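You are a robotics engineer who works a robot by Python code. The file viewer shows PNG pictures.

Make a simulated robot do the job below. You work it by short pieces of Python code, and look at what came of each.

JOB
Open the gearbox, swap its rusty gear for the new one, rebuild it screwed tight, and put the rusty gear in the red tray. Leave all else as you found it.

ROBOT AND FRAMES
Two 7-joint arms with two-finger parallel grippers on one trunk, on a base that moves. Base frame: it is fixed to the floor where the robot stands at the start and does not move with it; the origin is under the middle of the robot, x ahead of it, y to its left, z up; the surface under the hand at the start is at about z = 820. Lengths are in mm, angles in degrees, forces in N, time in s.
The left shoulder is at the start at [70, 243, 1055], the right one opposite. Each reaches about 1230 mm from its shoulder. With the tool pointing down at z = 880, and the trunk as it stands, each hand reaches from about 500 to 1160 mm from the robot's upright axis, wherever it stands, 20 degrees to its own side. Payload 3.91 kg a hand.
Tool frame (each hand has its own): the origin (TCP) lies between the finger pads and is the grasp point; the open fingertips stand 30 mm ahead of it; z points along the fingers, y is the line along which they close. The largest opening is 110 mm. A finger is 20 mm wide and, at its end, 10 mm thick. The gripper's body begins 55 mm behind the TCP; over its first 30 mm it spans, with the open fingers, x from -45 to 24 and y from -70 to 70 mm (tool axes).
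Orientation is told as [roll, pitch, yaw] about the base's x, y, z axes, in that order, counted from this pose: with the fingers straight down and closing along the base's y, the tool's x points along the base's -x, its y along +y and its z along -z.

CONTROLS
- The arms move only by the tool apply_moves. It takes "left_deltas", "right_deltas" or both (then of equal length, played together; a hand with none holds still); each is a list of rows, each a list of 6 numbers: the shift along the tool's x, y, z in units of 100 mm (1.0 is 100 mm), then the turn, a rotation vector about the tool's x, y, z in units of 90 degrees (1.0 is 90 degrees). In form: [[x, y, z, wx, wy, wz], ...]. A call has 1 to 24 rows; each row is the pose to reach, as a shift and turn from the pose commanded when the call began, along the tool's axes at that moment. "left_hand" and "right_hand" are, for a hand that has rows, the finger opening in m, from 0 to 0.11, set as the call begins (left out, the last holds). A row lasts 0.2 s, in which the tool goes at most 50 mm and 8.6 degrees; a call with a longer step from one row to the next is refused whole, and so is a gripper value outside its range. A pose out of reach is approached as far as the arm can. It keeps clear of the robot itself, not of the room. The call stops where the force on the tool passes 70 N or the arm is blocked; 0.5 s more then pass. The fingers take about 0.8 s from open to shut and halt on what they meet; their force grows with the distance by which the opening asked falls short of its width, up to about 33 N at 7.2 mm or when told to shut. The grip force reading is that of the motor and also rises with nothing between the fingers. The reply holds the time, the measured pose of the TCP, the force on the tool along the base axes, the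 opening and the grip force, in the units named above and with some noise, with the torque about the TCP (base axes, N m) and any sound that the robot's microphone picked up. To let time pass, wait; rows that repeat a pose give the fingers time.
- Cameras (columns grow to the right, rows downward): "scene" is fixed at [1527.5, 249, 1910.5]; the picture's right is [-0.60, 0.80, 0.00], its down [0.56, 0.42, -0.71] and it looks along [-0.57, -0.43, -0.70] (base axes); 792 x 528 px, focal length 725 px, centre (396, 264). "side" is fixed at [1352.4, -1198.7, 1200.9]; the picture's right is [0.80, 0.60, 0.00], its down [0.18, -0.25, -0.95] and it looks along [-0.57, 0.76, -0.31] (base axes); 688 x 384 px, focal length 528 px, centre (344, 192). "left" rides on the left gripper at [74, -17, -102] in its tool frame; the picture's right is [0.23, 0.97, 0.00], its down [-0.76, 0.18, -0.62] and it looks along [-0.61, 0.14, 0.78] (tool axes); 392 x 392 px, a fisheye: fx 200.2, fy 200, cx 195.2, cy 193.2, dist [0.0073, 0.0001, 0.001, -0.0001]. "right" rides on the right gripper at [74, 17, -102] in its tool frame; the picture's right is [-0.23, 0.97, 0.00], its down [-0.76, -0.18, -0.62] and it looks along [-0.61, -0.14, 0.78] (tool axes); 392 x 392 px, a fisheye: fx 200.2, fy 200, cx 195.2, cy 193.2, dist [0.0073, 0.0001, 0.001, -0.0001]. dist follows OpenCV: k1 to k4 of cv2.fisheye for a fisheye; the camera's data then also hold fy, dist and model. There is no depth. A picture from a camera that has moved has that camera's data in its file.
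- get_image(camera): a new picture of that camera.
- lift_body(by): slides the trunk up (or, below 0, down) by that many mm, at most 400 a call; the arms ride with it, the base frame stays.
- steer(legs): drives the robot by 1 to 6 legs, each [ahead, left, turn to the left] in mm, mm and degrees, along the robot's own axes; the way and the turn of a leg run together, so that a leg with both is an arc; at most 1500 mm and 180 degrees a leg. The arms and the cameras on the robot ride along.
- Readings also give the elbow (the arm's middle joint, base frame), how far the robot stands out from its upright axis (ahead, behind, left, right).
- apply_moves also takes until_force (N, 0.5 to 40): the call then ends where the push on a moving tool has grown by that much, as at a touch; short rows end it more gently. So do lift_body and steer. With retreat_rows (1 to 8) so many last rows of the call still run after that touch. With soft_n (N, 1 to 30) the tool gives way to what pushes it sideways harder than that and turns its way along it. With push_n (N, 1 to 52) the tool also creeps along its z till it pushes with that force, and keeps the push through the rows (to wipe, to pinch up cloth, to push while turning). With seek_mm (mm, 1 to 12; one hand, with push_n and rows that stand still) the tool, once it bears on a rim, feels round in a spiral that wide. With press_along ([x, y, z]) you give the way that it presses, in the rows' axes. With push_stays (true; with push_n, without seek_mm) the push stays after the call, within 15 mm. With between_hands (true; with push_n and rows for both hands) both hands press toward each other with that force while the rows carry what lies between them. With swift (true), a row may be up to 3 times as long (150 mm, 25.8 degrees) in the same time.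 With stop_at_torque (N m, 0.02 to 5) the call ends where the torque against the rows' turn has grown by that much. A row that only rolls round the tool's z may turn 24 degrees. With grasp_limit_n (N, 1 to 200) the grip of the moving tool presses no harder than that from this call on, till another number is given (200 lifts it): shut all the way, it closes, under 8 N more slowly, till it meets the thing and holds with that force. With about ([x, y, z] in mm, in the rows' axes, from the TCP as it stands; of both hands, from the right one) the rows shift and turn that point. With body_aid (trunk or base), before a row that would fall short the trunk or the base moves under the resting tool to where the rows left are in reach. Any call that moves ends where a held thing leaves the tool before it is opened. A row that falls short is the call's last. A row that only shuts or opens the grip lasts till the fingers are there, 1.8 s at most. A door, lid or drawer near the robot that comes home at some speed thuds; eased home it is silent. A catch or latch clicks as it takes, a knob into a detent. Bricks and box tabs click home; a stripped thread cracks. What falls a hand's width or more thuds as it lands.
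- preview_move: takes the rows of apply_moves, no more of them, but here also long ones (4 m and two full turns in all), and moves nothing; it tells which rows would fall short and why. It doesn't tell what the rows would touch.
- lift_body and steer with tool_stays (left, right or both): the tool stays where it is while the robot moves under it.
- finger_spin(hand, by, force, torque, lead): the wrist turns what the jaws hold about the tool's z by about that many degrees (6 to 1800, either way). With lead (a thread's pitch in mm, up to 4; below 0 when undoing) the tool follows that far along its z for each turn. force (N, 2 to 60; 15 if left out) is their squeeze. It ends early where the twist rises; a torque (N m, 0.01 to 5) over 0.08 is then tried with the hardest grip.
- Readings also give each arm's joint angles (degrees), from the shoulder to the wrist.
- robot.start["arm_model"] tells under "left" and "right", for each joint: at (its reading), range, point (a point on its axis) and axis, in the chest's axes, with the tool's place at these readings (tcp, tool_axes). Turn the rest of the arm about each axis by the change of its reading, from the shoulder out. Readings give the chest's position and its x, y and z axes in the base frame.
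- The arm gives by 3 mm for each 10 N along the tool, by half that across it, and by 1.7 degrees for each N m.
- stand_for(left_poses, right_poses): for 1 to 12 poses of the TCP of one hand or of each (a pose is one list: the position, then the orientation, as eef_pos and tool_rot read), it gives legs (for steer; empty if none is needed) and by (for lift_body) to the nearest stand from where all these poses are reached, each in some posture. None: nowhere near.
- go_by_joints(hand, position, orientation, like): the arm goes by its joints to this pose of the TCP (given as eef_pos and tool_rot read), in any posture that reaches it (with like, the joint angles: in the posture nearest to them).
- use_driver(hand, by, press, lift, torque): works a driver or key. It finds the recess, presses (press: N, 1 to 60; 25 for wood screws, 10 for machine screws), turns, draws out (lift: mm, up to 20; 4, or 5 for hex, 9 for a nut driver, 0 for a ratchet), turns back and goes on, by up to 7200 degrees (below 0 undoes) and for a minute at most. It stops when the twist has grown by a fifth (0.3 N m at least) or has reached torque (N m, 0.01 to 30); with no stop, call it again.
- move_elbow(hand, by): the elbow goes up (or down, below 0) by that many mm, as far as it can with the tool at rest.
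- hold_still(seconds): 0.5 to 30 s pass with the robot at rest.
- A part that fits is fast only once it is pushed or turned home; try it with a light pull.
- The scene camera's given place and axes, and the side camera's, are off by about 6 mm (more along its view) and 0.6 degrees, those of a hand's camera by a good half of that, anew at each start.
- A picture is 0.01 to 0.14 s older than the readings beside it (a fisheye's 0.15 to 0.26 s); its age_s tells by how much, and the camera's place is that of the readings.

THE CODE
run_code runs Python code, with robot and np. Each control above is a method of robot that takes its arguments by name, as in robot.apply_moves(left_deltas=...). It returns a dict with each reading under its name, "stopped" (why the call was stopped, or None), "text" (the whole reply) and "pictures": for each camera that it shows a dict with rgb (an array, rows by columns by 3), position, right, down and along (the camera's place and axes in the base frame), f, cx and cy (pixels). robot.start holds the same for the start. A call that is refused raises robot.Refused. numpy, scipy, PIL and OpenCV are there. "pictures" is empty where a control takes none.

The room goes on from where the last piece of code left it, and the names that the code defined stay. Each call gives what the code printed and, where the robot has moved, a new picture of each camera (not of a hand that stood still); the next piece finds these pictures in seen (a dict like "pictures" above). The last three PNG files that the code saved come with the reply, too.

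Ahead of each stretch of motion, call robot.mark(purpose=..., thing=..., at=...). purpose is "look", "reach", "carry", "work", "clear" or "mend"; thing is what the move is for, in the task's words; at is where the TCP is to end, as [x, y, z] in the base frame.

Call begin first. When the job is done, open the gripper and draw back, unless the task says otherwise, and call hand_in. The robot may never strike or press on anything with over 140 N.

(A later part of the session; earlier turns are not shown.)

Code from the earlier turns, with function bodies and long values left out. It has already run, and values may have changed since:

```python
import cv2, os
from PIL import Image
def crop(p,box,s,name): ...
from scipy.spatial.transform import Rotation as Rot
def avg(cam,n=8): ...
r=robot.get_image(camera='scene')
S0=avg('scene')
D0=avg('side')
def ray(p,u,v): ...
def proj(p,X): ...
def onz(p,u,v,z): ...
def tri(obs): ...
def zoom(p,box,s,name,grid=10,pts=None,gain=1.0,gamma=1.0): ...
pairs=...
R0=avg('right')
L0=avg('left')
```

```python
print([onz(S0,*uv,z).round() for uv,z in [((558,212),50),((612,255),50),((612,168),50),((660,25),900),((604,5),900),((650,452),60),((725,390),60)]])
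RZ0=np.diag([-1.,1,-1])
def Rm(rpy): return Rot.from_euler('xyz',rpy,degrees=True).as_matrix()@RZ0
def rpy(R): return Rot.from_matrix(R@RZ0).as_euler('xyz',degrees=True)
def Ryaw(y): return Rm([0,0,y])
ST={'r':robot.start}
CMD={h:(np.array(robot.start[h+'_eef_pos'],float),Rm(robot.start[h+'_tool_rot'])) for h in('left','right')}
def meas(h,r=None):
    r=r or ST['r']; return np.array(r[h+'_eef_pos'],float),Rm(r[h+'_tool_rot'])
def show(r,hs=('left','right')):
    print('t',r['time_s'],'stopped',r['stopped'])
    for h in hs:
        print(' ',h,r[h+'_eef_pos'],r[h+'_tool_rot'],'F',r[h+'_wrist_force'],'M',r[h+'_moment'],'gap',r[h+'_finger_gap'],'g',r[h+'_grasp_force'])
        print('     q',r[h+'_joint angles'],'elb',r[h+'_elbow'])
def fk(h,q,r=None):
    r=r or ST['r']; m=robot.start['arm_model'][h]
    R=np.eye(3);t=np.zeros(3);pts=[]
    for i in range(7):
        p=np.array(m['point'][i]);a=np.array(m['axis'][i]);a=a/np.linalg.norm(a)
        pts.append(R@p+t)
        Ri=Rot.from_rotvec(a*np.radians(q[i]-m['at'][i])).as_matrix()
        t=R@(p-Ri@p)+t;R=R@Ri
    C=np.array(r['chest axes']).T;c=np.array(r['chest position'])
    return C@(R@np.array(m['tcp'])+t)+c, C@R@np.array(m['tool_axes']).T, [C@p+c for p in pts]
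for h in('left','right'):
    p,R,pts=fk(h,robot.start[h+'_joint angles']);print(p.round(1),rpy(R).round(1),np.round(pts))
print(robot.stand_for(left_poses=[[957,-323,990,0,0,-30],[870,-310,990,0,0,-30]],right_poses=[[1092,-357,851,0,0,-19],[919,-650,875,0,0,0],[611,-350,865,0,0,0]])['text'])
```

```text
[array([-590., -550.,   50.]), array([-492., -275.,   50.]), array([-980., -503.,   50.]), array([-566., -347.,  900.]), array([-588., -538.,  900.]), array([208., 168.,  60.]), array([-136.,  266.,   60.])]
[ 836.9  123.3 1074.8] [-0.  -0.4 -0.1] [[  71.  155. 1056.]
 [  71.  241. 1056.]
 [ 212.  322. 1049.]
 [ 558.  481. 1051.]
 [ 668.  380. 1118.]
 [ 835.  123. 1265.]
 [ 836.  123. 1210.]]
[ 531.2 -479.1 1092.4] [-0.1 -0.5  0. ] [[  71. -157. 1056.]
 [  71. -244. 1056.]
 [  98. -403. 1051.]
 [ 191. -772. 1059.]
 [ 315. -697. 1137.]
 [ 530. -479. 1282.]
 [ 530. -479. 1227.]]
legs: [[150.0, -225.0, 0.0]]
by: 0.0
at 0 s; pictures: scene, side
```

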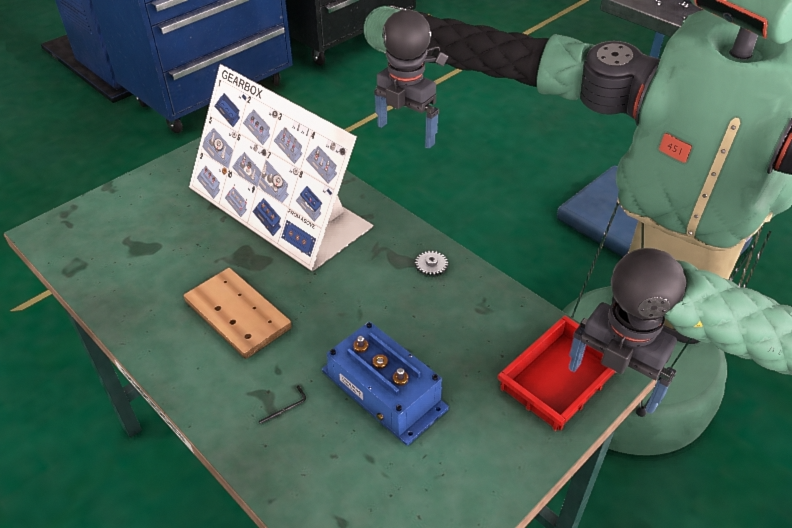

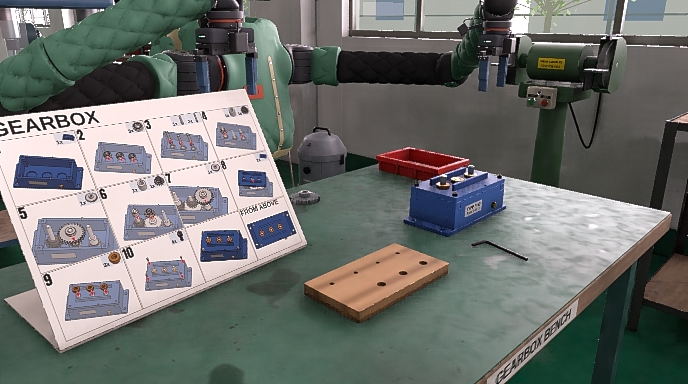

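```python
from scipy.spatial.transform import Slerp
LOG=[]
def upd(r,resync=()):
    ST['r']=r; LOG.append({k:v for k,v in r.items() if k!='pictures'})
    for h in resync: CMD[h]=meas(h,r)
    return r
robot.mark(purpose='reach',thing='hex key',at=[665,-632,1436])
r=upd(robot.lift_body(by=350),('left','right')); show(r)
r=upd(robot.steer(legs=[[130,-150,0]]),('left','right')); print(r['text'])
```

```text
t 5.3 stopped None
  left [845.4, 122.2, 1418.0] [0.1, 0.2, 0.0] F [1.2, -0.1, 0.6] M [0.01, -0.04, 0.0] gap 110.0 g 0.1
     q [87.3, 29.9, -62.8, 88.3, 86.2, -115.5, 56.9] elb [558.0, 482.0, 1399.0]
  right [539.4, -482.0, 1434.5] [0.1, 0.1, 0.1] F [0.3, -0.1, -0.7] M [-0.01, 0.03, 0.02] gap 110.0 g 0.0
     q [80.3, 80.8, -50.9, 123.3, -74.4, 115.0, -134.6] elb [185.2, -772.7, 1411.2]
time_s: 7.8
left_eef_pos: [976.3, -28.6, 1416.7]
left_tool_rot: [0.2, 0.3, 0.1]
left_wrist_force: [-0.2, 0.4, 0.4]
left_moment: [-0.01, -0.01, -0.01]
left_finger_gap: 110.0
left_grasp_force: 0.1
left_joint angles: [87.3, 29.8, -62.8, 88.2, 86.2, -115.6, 56.9]
left_elbow: [684.1, 334.9, 1396.7]
right_eef_pos: [671.1, -632.8, 1434.2]
right_tool_rot: [0.2, 0.2, -0.1]
right_wrist_force: [-0.3, -0.8, -0.3]
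right_moment: [0.01, 0.01, 0.02]
right_finger_gap: 110.0
right_grasp_force: 0.1
right_joint angles: [80.3, 80.7, -50.9, 123.1, -74.4, 115.1, -134.6]
right_elbow: [320.9, -919.4, 1408.3]
trunk travel left (down, up): [-850.0, 90.0]
robot x, y, heading: [129.2, -148.5, 0.3]
stands out: [912.0, 270.0, 576.0, 866.0]
chest position: [142.6, -155.6, 1402.9]
chest axes: [[1.0, 0.002, -0.0095], [-0.0019, 1.0, 0.0035], [0.0095, -0.0035, 0.9999]]
at 8 s; pictures: scene, right, left, side
```

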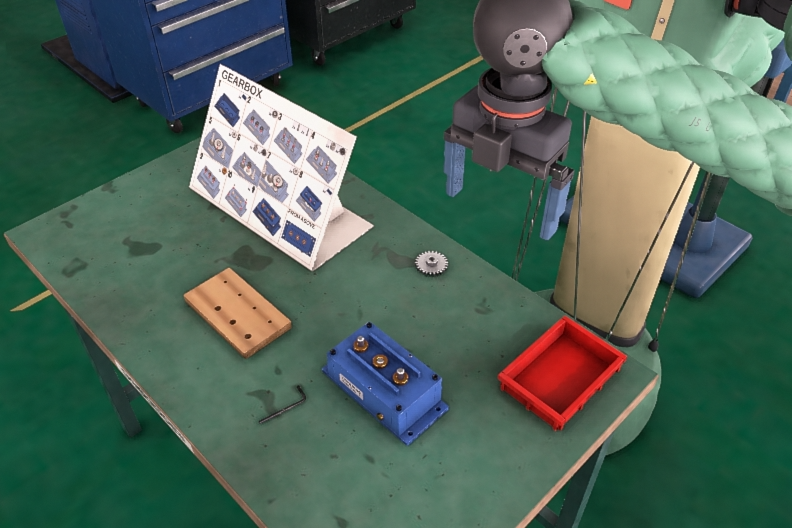

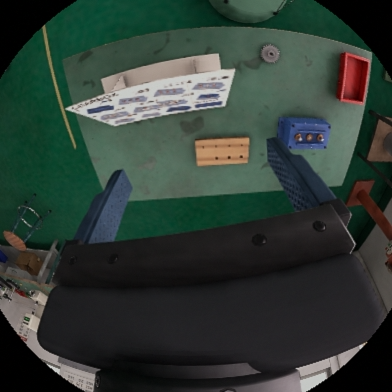

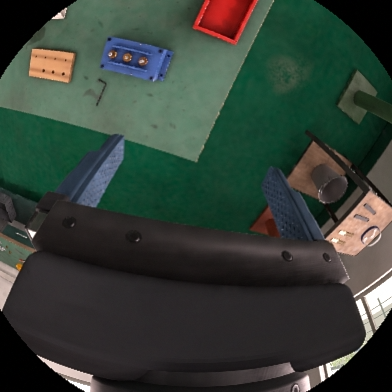

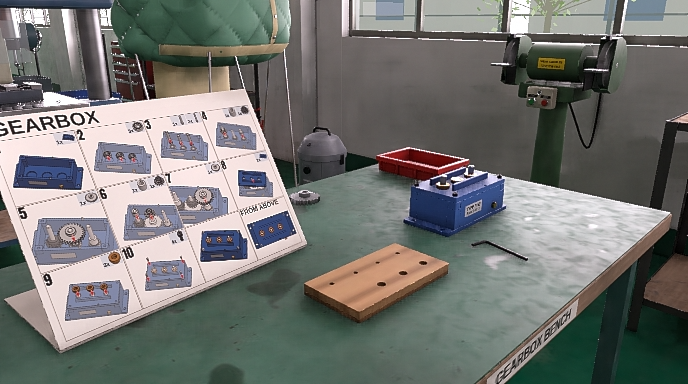

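```python
MOUNT={'left':np.array([74,-17,-102.]),'right':np.array([74,17,-102.])}
def avg(cam,n=6):
    ps=[robot.get_image(camera=cam)['pictures'][cam] for i in range(n)]
    p=dict(ps[-1]); p['rgb']=np.clip(np.mean([q['rgb'].astype(np.float32) for q in ps],0)+.5,0,255).astype(np.uint8)
    for k in('position','right','down','along'): p[k]=np.mean([q[k] for q in ps],0)
    p['sd']=np.std([q['position'] for q in ps],0); p['cam']=cam
    p['rd']={k:v for k,v in ST['r'].items() if k!='pictures'}
    return p
PIC={'S0':S0,'D0':D0,'R0':R0,'L0':L0}
for k,c in zip(PIC,['scene','side','right','left']): PIC[k]['cam']=c
PIC['R1']=avg('right');PIC['L1']=avg('left');print(PIC['R1']['sd'])
def dense(p0,Ra,wps,blend=40):
    # polyline with rounded corners -> dense list of poses
    Ps=[np.array(p0,float)]+[np.array(w[0],float) for w in wps]; Rs=[Ra]+[w[1] for w in wps]
    n=len(Ps); sl=Slerp(np.arange(n),Rot.from_matrix(np.array(Rs)))
    L=[np.linalg.norm(Ps[i+1]-Ps[i]) for i in range(n-1)]
    out=[]
    def lin(t):
        i=min(int(t),n-2); return Ps[i]+(Ps[i+1]-Ps[i])*(t-i)
    ts=np.linspace(0,n-1,400*(n-1)+1); pos=np.array([lin(t) for t in ts])
    for i in range(1,n-1):
        b=wps[i-1][2] if len(wps[i-1])>2 else blend
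        b=min(b,0.45*L[i-1],0.45*L[i])
        if b<0.5: continue
        ta=i-b/L[i-1];tb=i+b/L[i];A=lin(ta);B=lin(tb)
        m=(ts>=ta)&(ts<=tb); tt=ts[m]
        u=np.where(tt<i,0.5*(tt-ta)/(i-ta),0.5+0.5*(tt-i)/(tb-i))[:,None]
        pos[m]=(1-u)**2*A+2*u*(1-u)*Ps[i]+u**2*B
    return pos,sl(ts)
def plan(h,wps,v=42,w=7.5,blend=40,n=None,ease=True):
    p0,Ra=CMD[h]; pos,rs=dense(p0,Ra,wps,blend)
    dp=np.linalg.norm(np.diff(pos,axis=0),axis=1); dr=np.degrees((rs[:-1].inv()*rs[1:]).magnitude())
    c=np.r_[0,np.cumsum(np.maximum(dp/v,dr/w)+1e-9)]
    T=c[-1]
    if n is None: n=max(1,int(np.ceil(T+(1.4 if ease and T>1 else 0)-1e-6)))
    sp=np.ones(n)
    if ease and n>=3: sp[0]=0.6;sp[-1]=0.35; 
    if ease and n>=5: sp[-2]=0.75
    s=np.cumsum(sp)/sp.sum()*T
    idx=[min(np.searchsorted(c,x-1e-7),len(c)-1) for x in s]; idx[-1]=len(c)-1
    return [(pos[i],rs[i].as_matrix()) for i in idx]
def rows(base,poses):
    p0,Ra=base
    return [list(map(float,np.r_[Ra.T@(p-p0)/100,np.degrees(Rot.from_matrix(Ra.T@R).as_rotvec())/90])) for p,R in poses]
def run(pl,grip=None,quiet=False,**kw):
    # pl: {hand:[poses]}
    n=max(len(v) for v in pl.values()); grip=grip or {}
    pl={h:list(v)+[v[-1]]*(n-len(v)) for h,v in pl.items()}
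    k=int(np.ceil(n/24)); m=int(np.ceil(n/k))
    for a in range(0,n,m):
        args=dict(kw)
        for h,v in pl.items():
            args[h+'_deltas']=rows(CMD[h],v[a:a+m])
            if h in grip and a==0: args[h+'_hand']=grip[h]/1000.
        r=upd(robot.apply_moves(**args))
        special=r['stopped'] or any(x in kw for x in('push_n','soft_n','seek_mm'))
        for h,v in pl.items(): CMD[h]=meas(h) if special else v[a:a+m][-1]
        if r['stopped']: break
    if not quiet:
        show(r,list(pl))
        extra=[l for l in r['text'].split('\n') if not l.startswith(('time_s','left_','right_','trunk travel','robot x','stands out','chest'))]
        if extra: print('  >>',extra)
    return r
def go(h,wps,grip=None,v=42,w=7.5,blend=40,hold=0,quiet=False,ease=True,**kw):
    ps=plan(h,wps,v,w,blend,ease=ease); ps+= [ps[-1]]*hold
    return run({h:ps},{h:grip} if grip is not None else None,quiet,**kw)
def prev(h,wps):
    print(robot.preview_move(**{h+'_deltas':rows(CMD[h],[(np.array(w[0],float),w[1]) for w in wps])})['text'])
prev('right',[([980,-420,1030],Ryaw(-14)),([1092,-357,851],Ryaw(-19))])
robot.mark(purpose='reach',thing='hex key',at=[980,-420,1030])
r=go('right',[([980,-420,1030],Ryaw(-14))],grip=60)
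PIC['R2']=avg('right');PIC['S2']=avg('scene');PIC['D2']=avg('side')
```

```text
[0.00000000e+00 1.13686838e-13 2.27373675e-13]
every row is in reach
t 11.8 stopped None
  right [979.4, -418.1, 1032.1] [-0.3, -0.2, -13.9] F [-0.3, 0.4, 0.3] M [0.0, 0.0, -0.02] gap 60.0 g 0.0
     q [63.0, 43.1, -69.0, 90.7, -110.2, 91.6, -122.3] elb [579.3, -733.9, 1230.7]
  >> ["right joints allow a turn about the tool's z of: [310.0, -50.0]"]
at 12 s; pictures: scene, right, side
```

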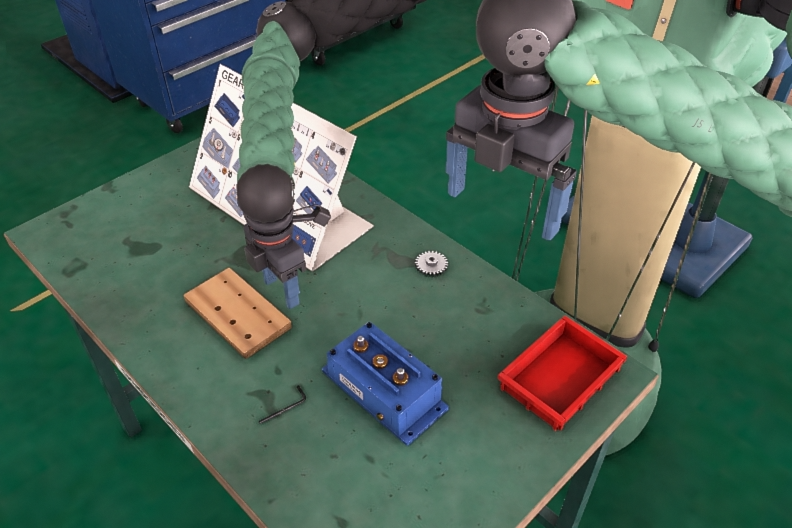

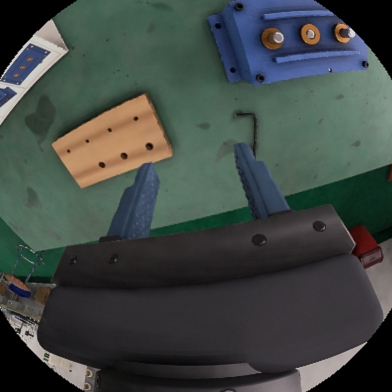

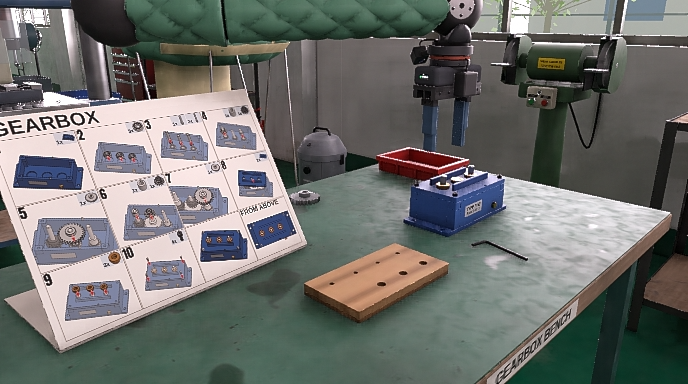

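```python
robot.mark(purpose='reach',thing='hex key',at=[980,-420,1030])
r=upd(robot.move_elbow(hand='right',by=230)); show(r,['right']); print(r['text'].split('\n')[-3:])
PIC['R3']=avg('right')
zoom(PIC['R3'],(200,0,380,160),7,'a.png')
zoom(PIC['R3'],(40,80,190,200),8,'b.png')
```

```text
t 14.3 stopped None
  right [979.4, -416.4, 1032.7] [-0.2, -0.2, -13.9] F [0.2, -0.5, 0.1] M [-0.01, -0.02, 0.03] gap 60.0 g 0.1
     q [100.6, 39.6, -125.1, 90.9, -82.1, 61.6, -118.9] elb [632.4, -715.0, 1465.4]
['stands out: [916.0, 270.0, 579.0, 665.0]', 'chest position: [146.1, -151.9, 1402.4]', 'chest axes: [[0.9999, 0.0021, -0.0116], [-0.0021, 1.0, 0.0008], [0.0116, -0.0008, 0.9999]]']
at 14 s; pictures: scene, side, a.png, b.png
```

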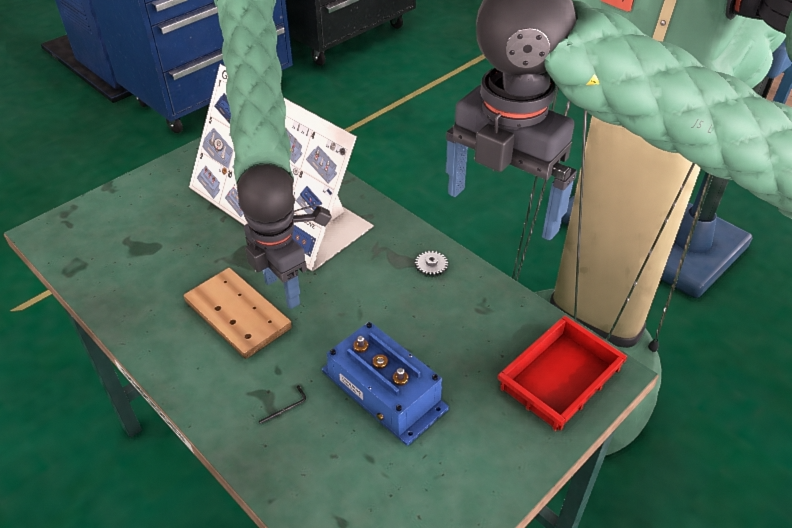

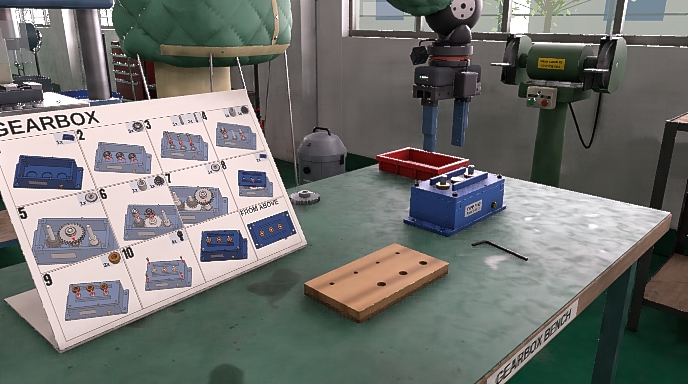

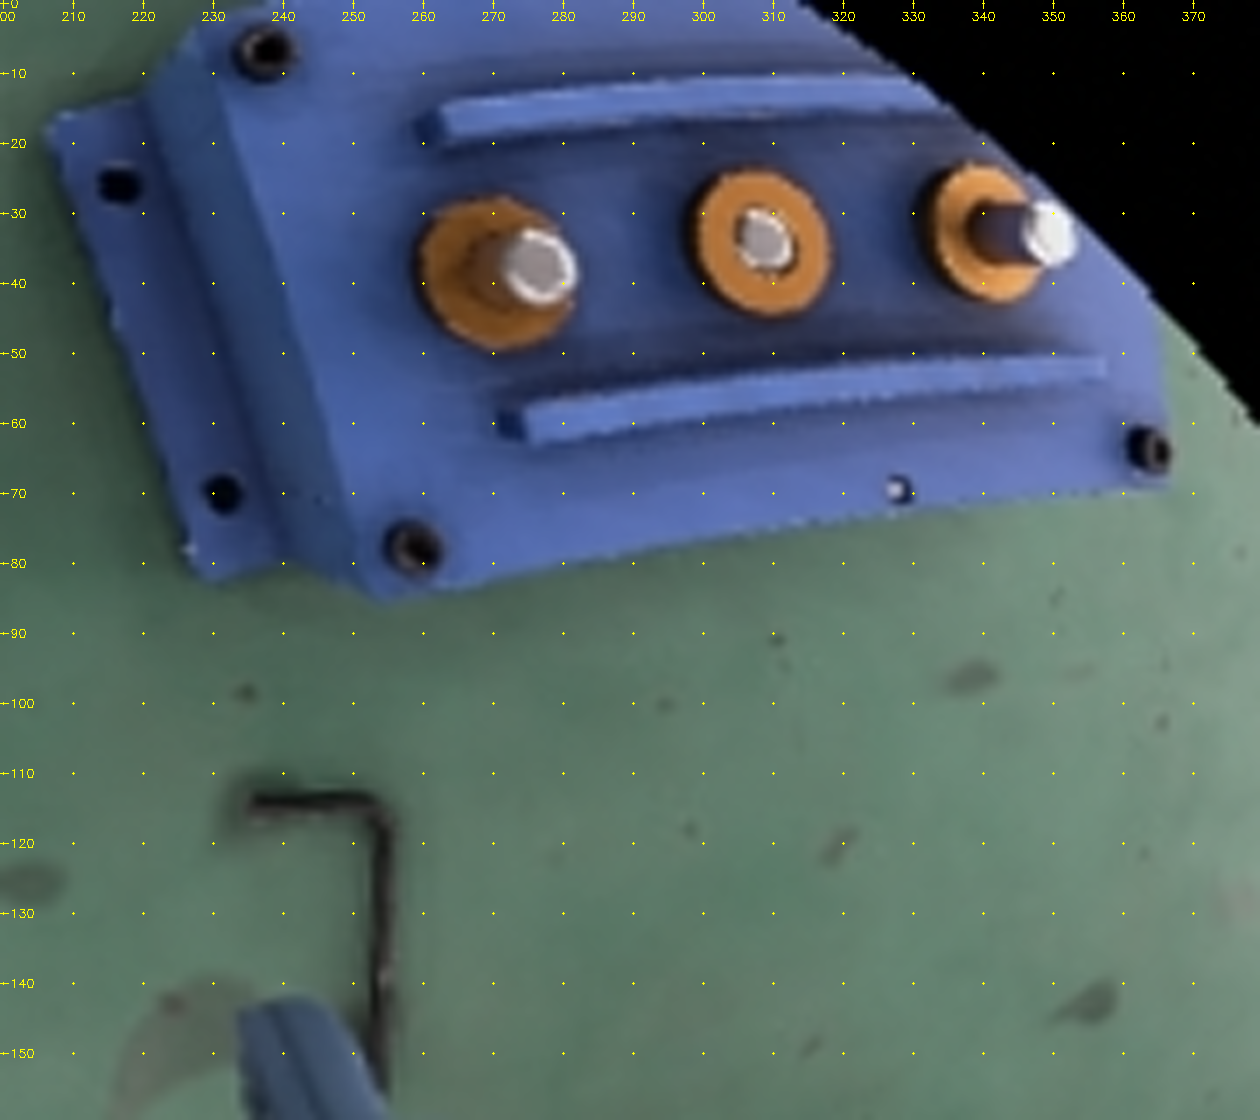

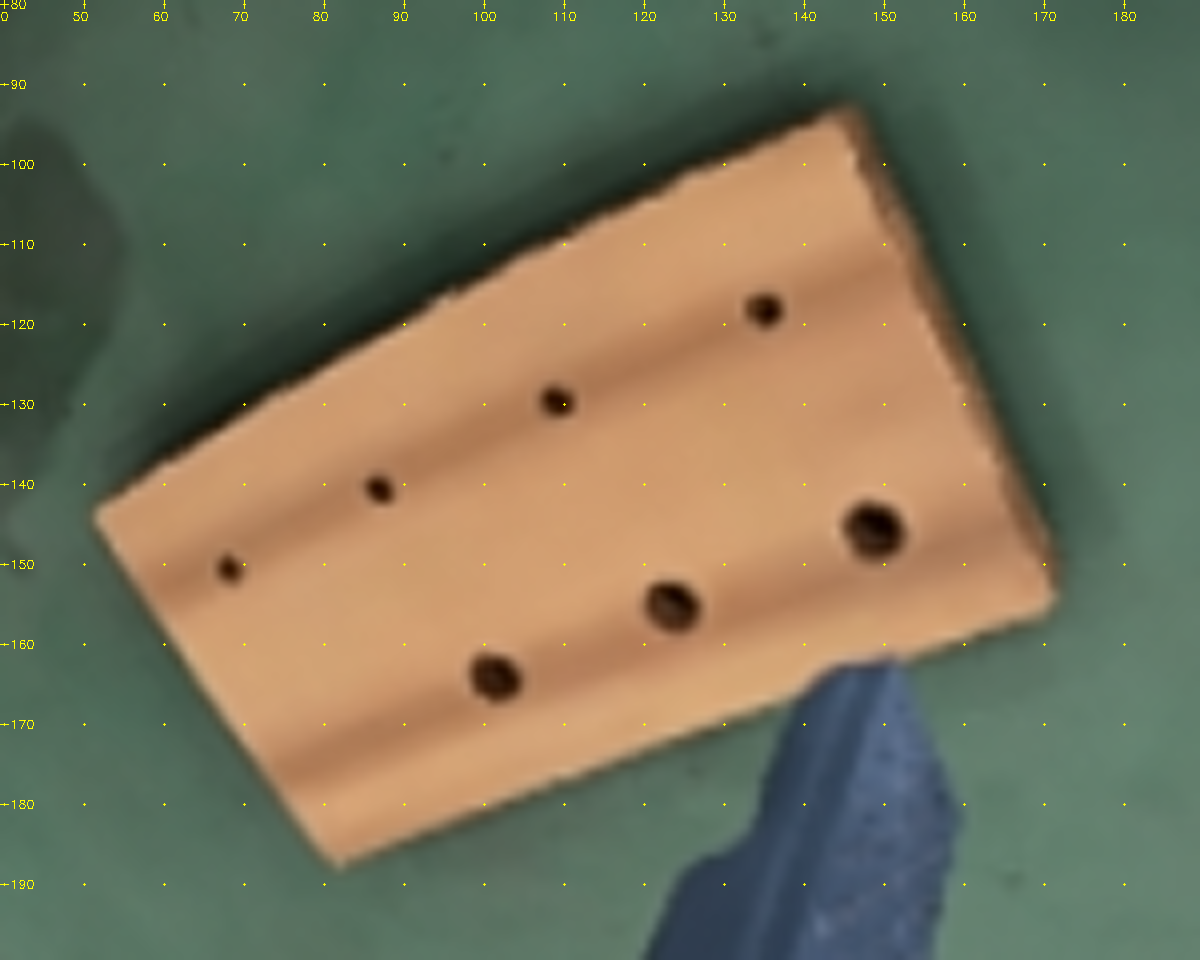

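```python
robot.mark(purpose='reach',thing='hex key',at=[1090,-357,905])
CMD['right']=meas('right')
r=go('right',[([1090,-357,905],Ryaw(-19))],grip=30)
PIC['R4']=avg('right');PIC['S4']=avg('scene');PIC['D4']=avg('side')
zoom(PIC['R4'],(110,20,290,250),5,'a.png')
zoom(PIC['D4'],(440,130,600,280),7,'b.png')
```

```text
t 16.6 stopped None
  right [1089.3, -357.2, 902.3] [-0.1, 0.2, -18.6] F [-0.5, 0.9, -0.2] M [-0.01, -0.02, 0.0] gap 29.8 g 0.1
     q [86.5, 24.2, -121.6, 62.9, -76.9, 58.9, -125.1] elb [704.4, -583.9, 1351.2]
  >> ["right joints allow a turn about the tool's z of: [300.0, -40.0]"]
at 17 s; pictures: scene, right, side, a.png, b.png
```

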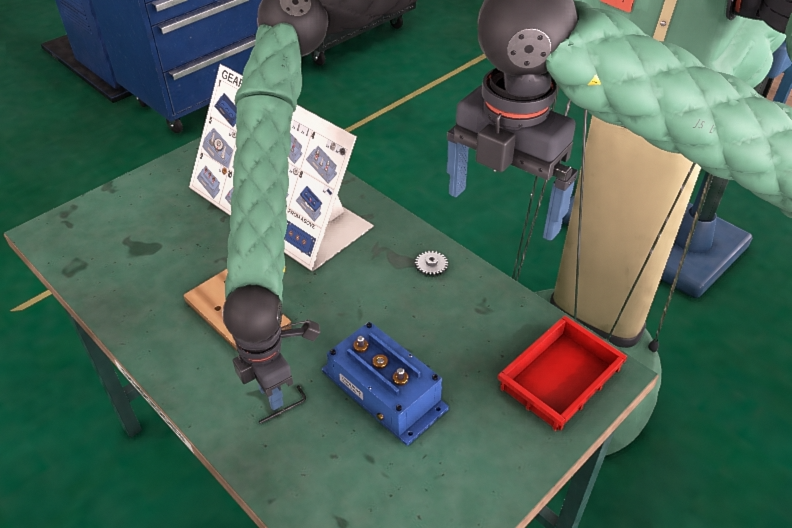

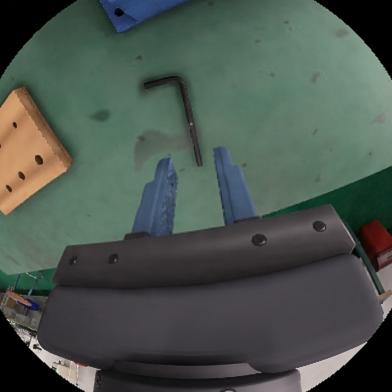

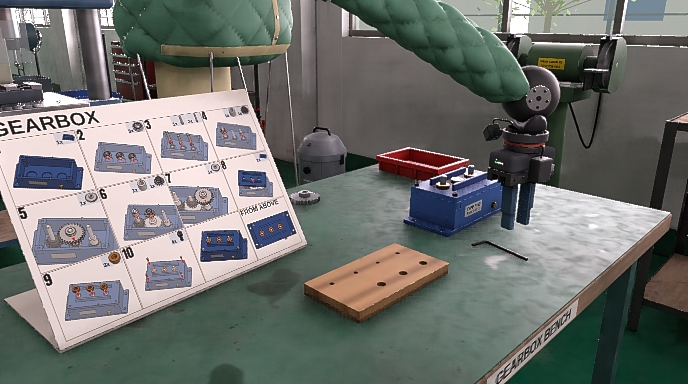

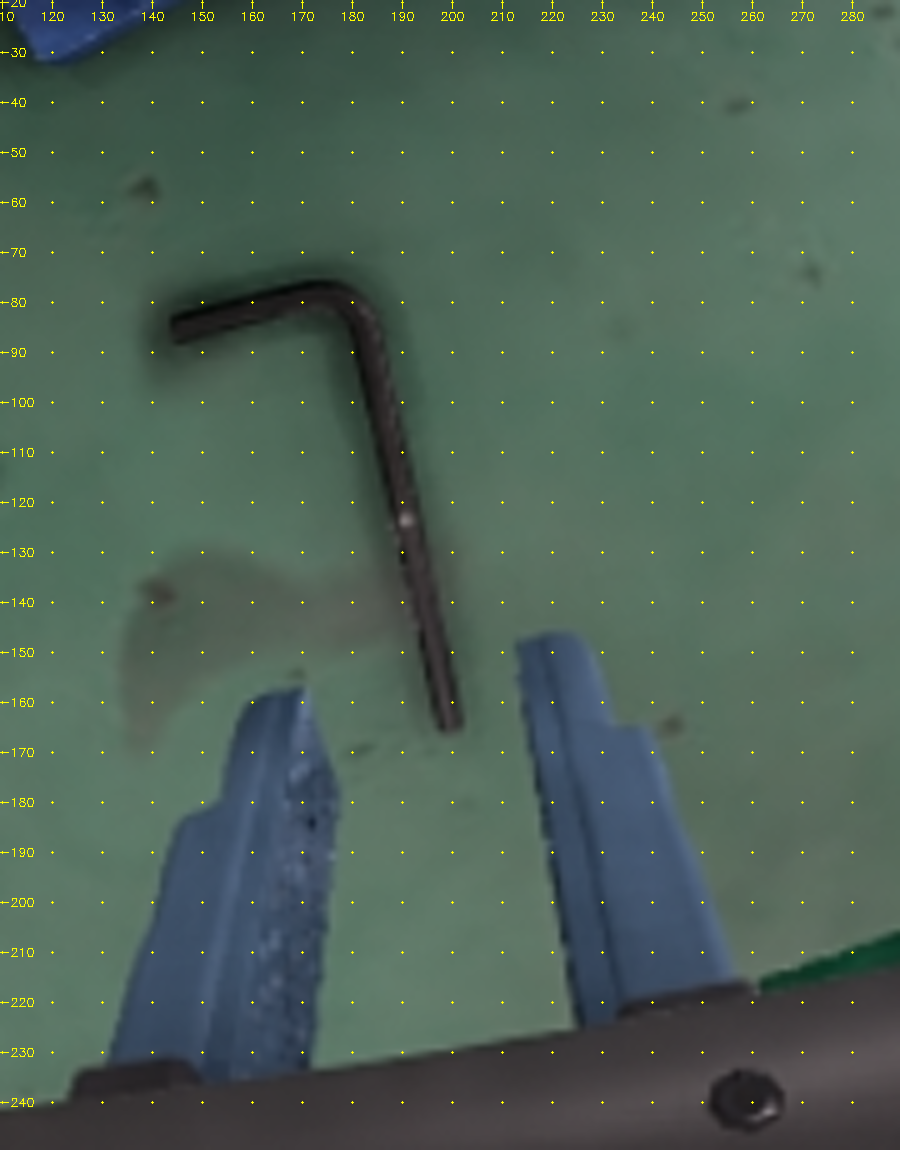

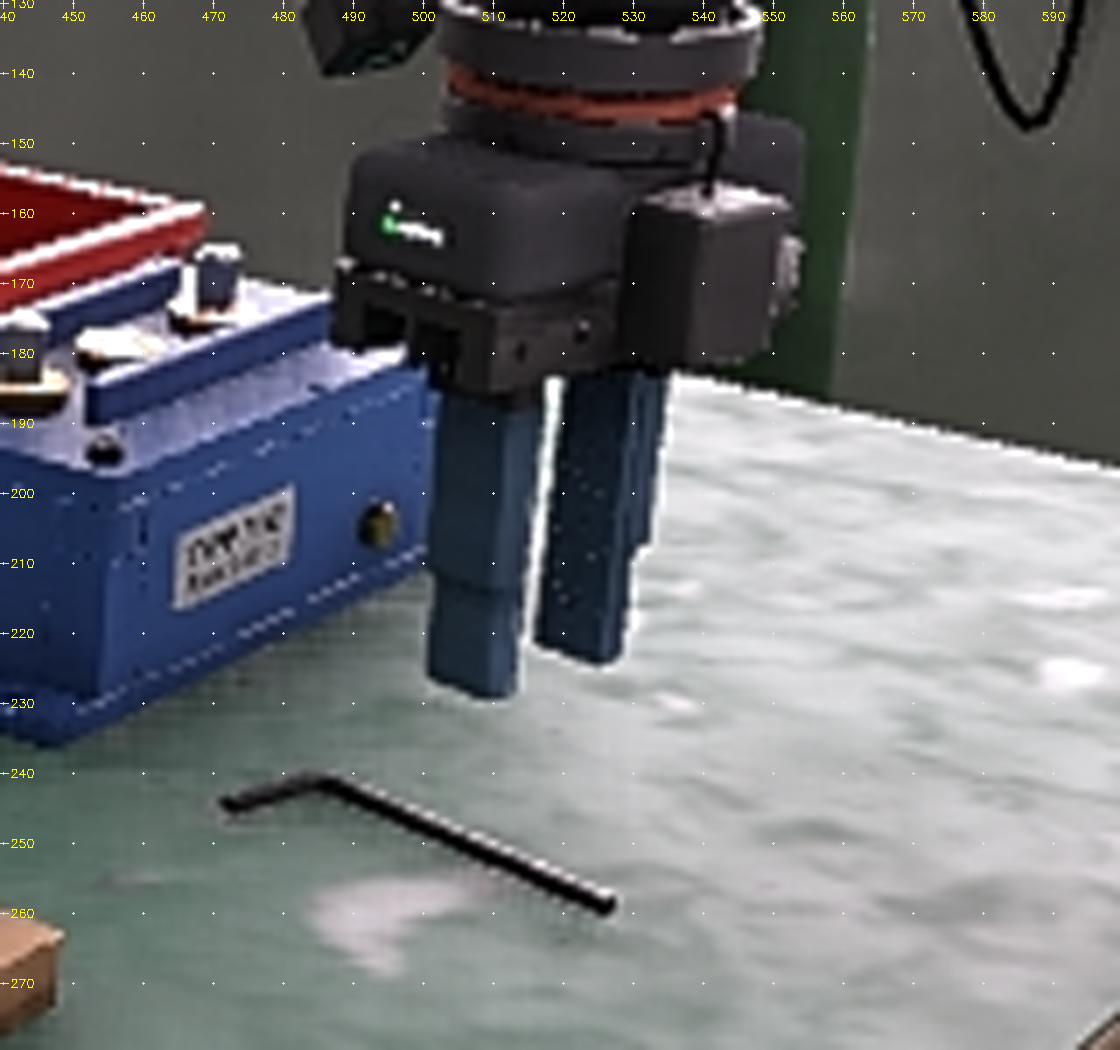

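```python
def blob(p,u,v,r,mode='dark',it=4):
    im=p['rgb'].astype(np.float32)
    g={'dark':-im.mean(2),'darkb':-im[...,2],'darkr':-im[...,0],'bright':im.min(2),'orange':im[...,0]-im[...,2],'red':im[...,0]}[mode]
    s=8; R=int(np.ceil(r))+1
    for k in range(it):
        n=2*R*s+1; ax=(np.arange(n)-R*s)/s
        X,Y=np.meshgrid(ax+u,ax+v)
        c=cv2.remap(g,X.astype(np.float32),Y.astype(np.float32),cv2.INTER_CUBIC)
        rr=np.hypot(X-u,Y-v); ring=(rr>r-0.7)&(rr<r+0.5); ins=rr<r
        bg=np.median(c[ring]); pk=np.percentile(c[ins],98)
        w=np.clip((c-bg)/(pk-bg+1e-6)-0.3,0,0.35)*ins
        if w.sum()<1e-6: break
        u=(w*X).sum()/w.sum(); v=(w*Y).sum()/w.sum()
    return float(u),float(v)
OBS={}  # (pic,name)->(u,v,sigma)
def ob(pic,name,u,v,r=None,mode='dark',sg=None):
    if r: u,v=blob(PIC[pic],u,v,r,mode)
    OBS[(pic,name)]=(u,v,sg or (0.25 if r else 0.5))
def sheet(keys,name,R=9,s=7,gamma=0.7,cols=10,extra=None):
    tiles=[]
    for k in keys:
        u,v,_=OBS[k]; im=PIC[k[0]]['rgb']; n=2*R*s+1; ax=(np.arange(n)-R*s)/s
        X,Y=np.meshgrid(ax+u,ax+v); c=cv2.remap(im,X.astype(np.float32),Y.astype(np.float32),cv2.INTER_CUBIC)
        c=np.ascontiguousarray((255*(c/255.)**gamma).astype(np.uint8))
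        cv2.drawMarker(c,(R*s,R*s),(255,0,255),cv2.MARKER_CROSS,9,1); cv2.putText(c,k[0]+' '+k[1],(2,12),0,0.45,(255,255,0),1)
        tiles.append(c)
    while len(tiles)%cols: tiles.append(np.zeros_like(tiles[0]))
    Image.fromarray(np.vstack([np.hstack(tiles[i:i+cols]) for i in range(0,len(tiles),cols)])).save(name)
for k,(a,b) in pairs.items():
    if k[0] in 'hH':
        ob('S0',k,*a,r=3.5 if k[0]=='h' else 5,mode='darkr'); ob('D0',k,*b,r=4 if k[0]=='h' else 6.5,mode='darkr')
for k,uv in dict(h1=(68.2,150.5),h2=(87,140.5),h3=(109,129.5),h4=(135,118),H1=(101.5,164),H2=(123.5,155.3),H3=(148.7,145.7)).items():
    ob('R3',k,*uv,r=4 if k[0]=='h' else 6,mode='darkr')
for k,uv in dict(h4=(15,125),H3=(38.5,160),H2=(21.5,176),H1=(8.5,188.5)).items():
    ob('R4',k,*uv,r=5 if k[0]=='h' else 7,mode='darkr')
# table spots
ob('S0','sp1',310.8,380.5,3);ob('R3','sp1',234.7,98.5,3.5);ob('R4','sp1',138.5,57,5)
ob('S0','sp2',267.7,391.5,3);ob('R3','sp2',224,143,3.5,sg=.5);ob('R4','sp2',141,138.5,5,sg=.5)
ob('S0','sp3',346,398.5,3);ob('R3','sp3',310.5,91,3);ob('R4','sp3',285.5,22,4)
ob('R3','sp4',294.5,100,3);ob('R4','sp4',257,40.5,4);ob('S0','sp4',329.5,396.5,2.5,sg=50)
ob('R3','sp5',298,118,3);ob('R4','sp5',271.7,74,4)
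# flange holes
ob('R3','fA',216.5,26,5,'darkb');ob('R3','fB',231.5,70,4.5,'darkb');ob('R4','fB',119,12,7,'darkb')
ob('S0','fC',410,433,4,'darkb');ob('S0','fD',437.5,408.5,4,'darkb');ob('L0','fC',61,147,3.5,'darkb');ob('L0','fD',62,117,3.5,'darkb')
# screws (blob centre = mid height of head)
for pic,k,u,v,r in [('S0','sA',368.7,324.6,4.5),('S0','sB',332.6,351.3,4.5),('S0','sC',398.3,407.2,4.5),('S0','sD',434.7,376.3,4.5),
  ('D0','sB',454.5,193.5,4.2),('R3','sA',237.5,6.5,6),('R3','sB',258.5,77.7,6),('R3','sC',363.5,63.7,5),('L0','sD',34.5,123,4.5),('L0','sC',37,164.5,4.2)]:
    ob(pic,k,u,v,r,'darkb',sg=.35)
for pic,k,u,v in [('S0','t1',360.2,337.8),('S0','t3',400.1,370.2),('S0','t2',379.7,359.8),('D0','t1',443.2,175.3),('D0','t3',470.6,165.5),('R3','t1',276.7,37.5),('R3','t2',308.9,33.7),('R3','t3',350,33),('L0','t3',13.3,146.5),('L0','t2',2.7,136.5),
  ('S0','kl',259.3,422),('D0','kl',526.7,259),('R4','kl',199.6,165.2),('S0','ks',297.5,385.7),('D0','ks',471.8,244.3),('R3','ks',235.2,114.7),('R4','ks',144,85.7),
  ('S0','g',431.2,258.6),('D0','g',304.5,191.3),('R0','g',269.5,129.3)]:
    ob(pic,k,u,v)
sheet(list(OBS),'a.png')
zoom(PIC['R1'],(185,30,345,180),8,'b.png')
zoom(PIC['L1'],(20,20,190,120),8,'c.png')
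```

```text
at 17 s; pictures: a.png, b.png, c.png
```

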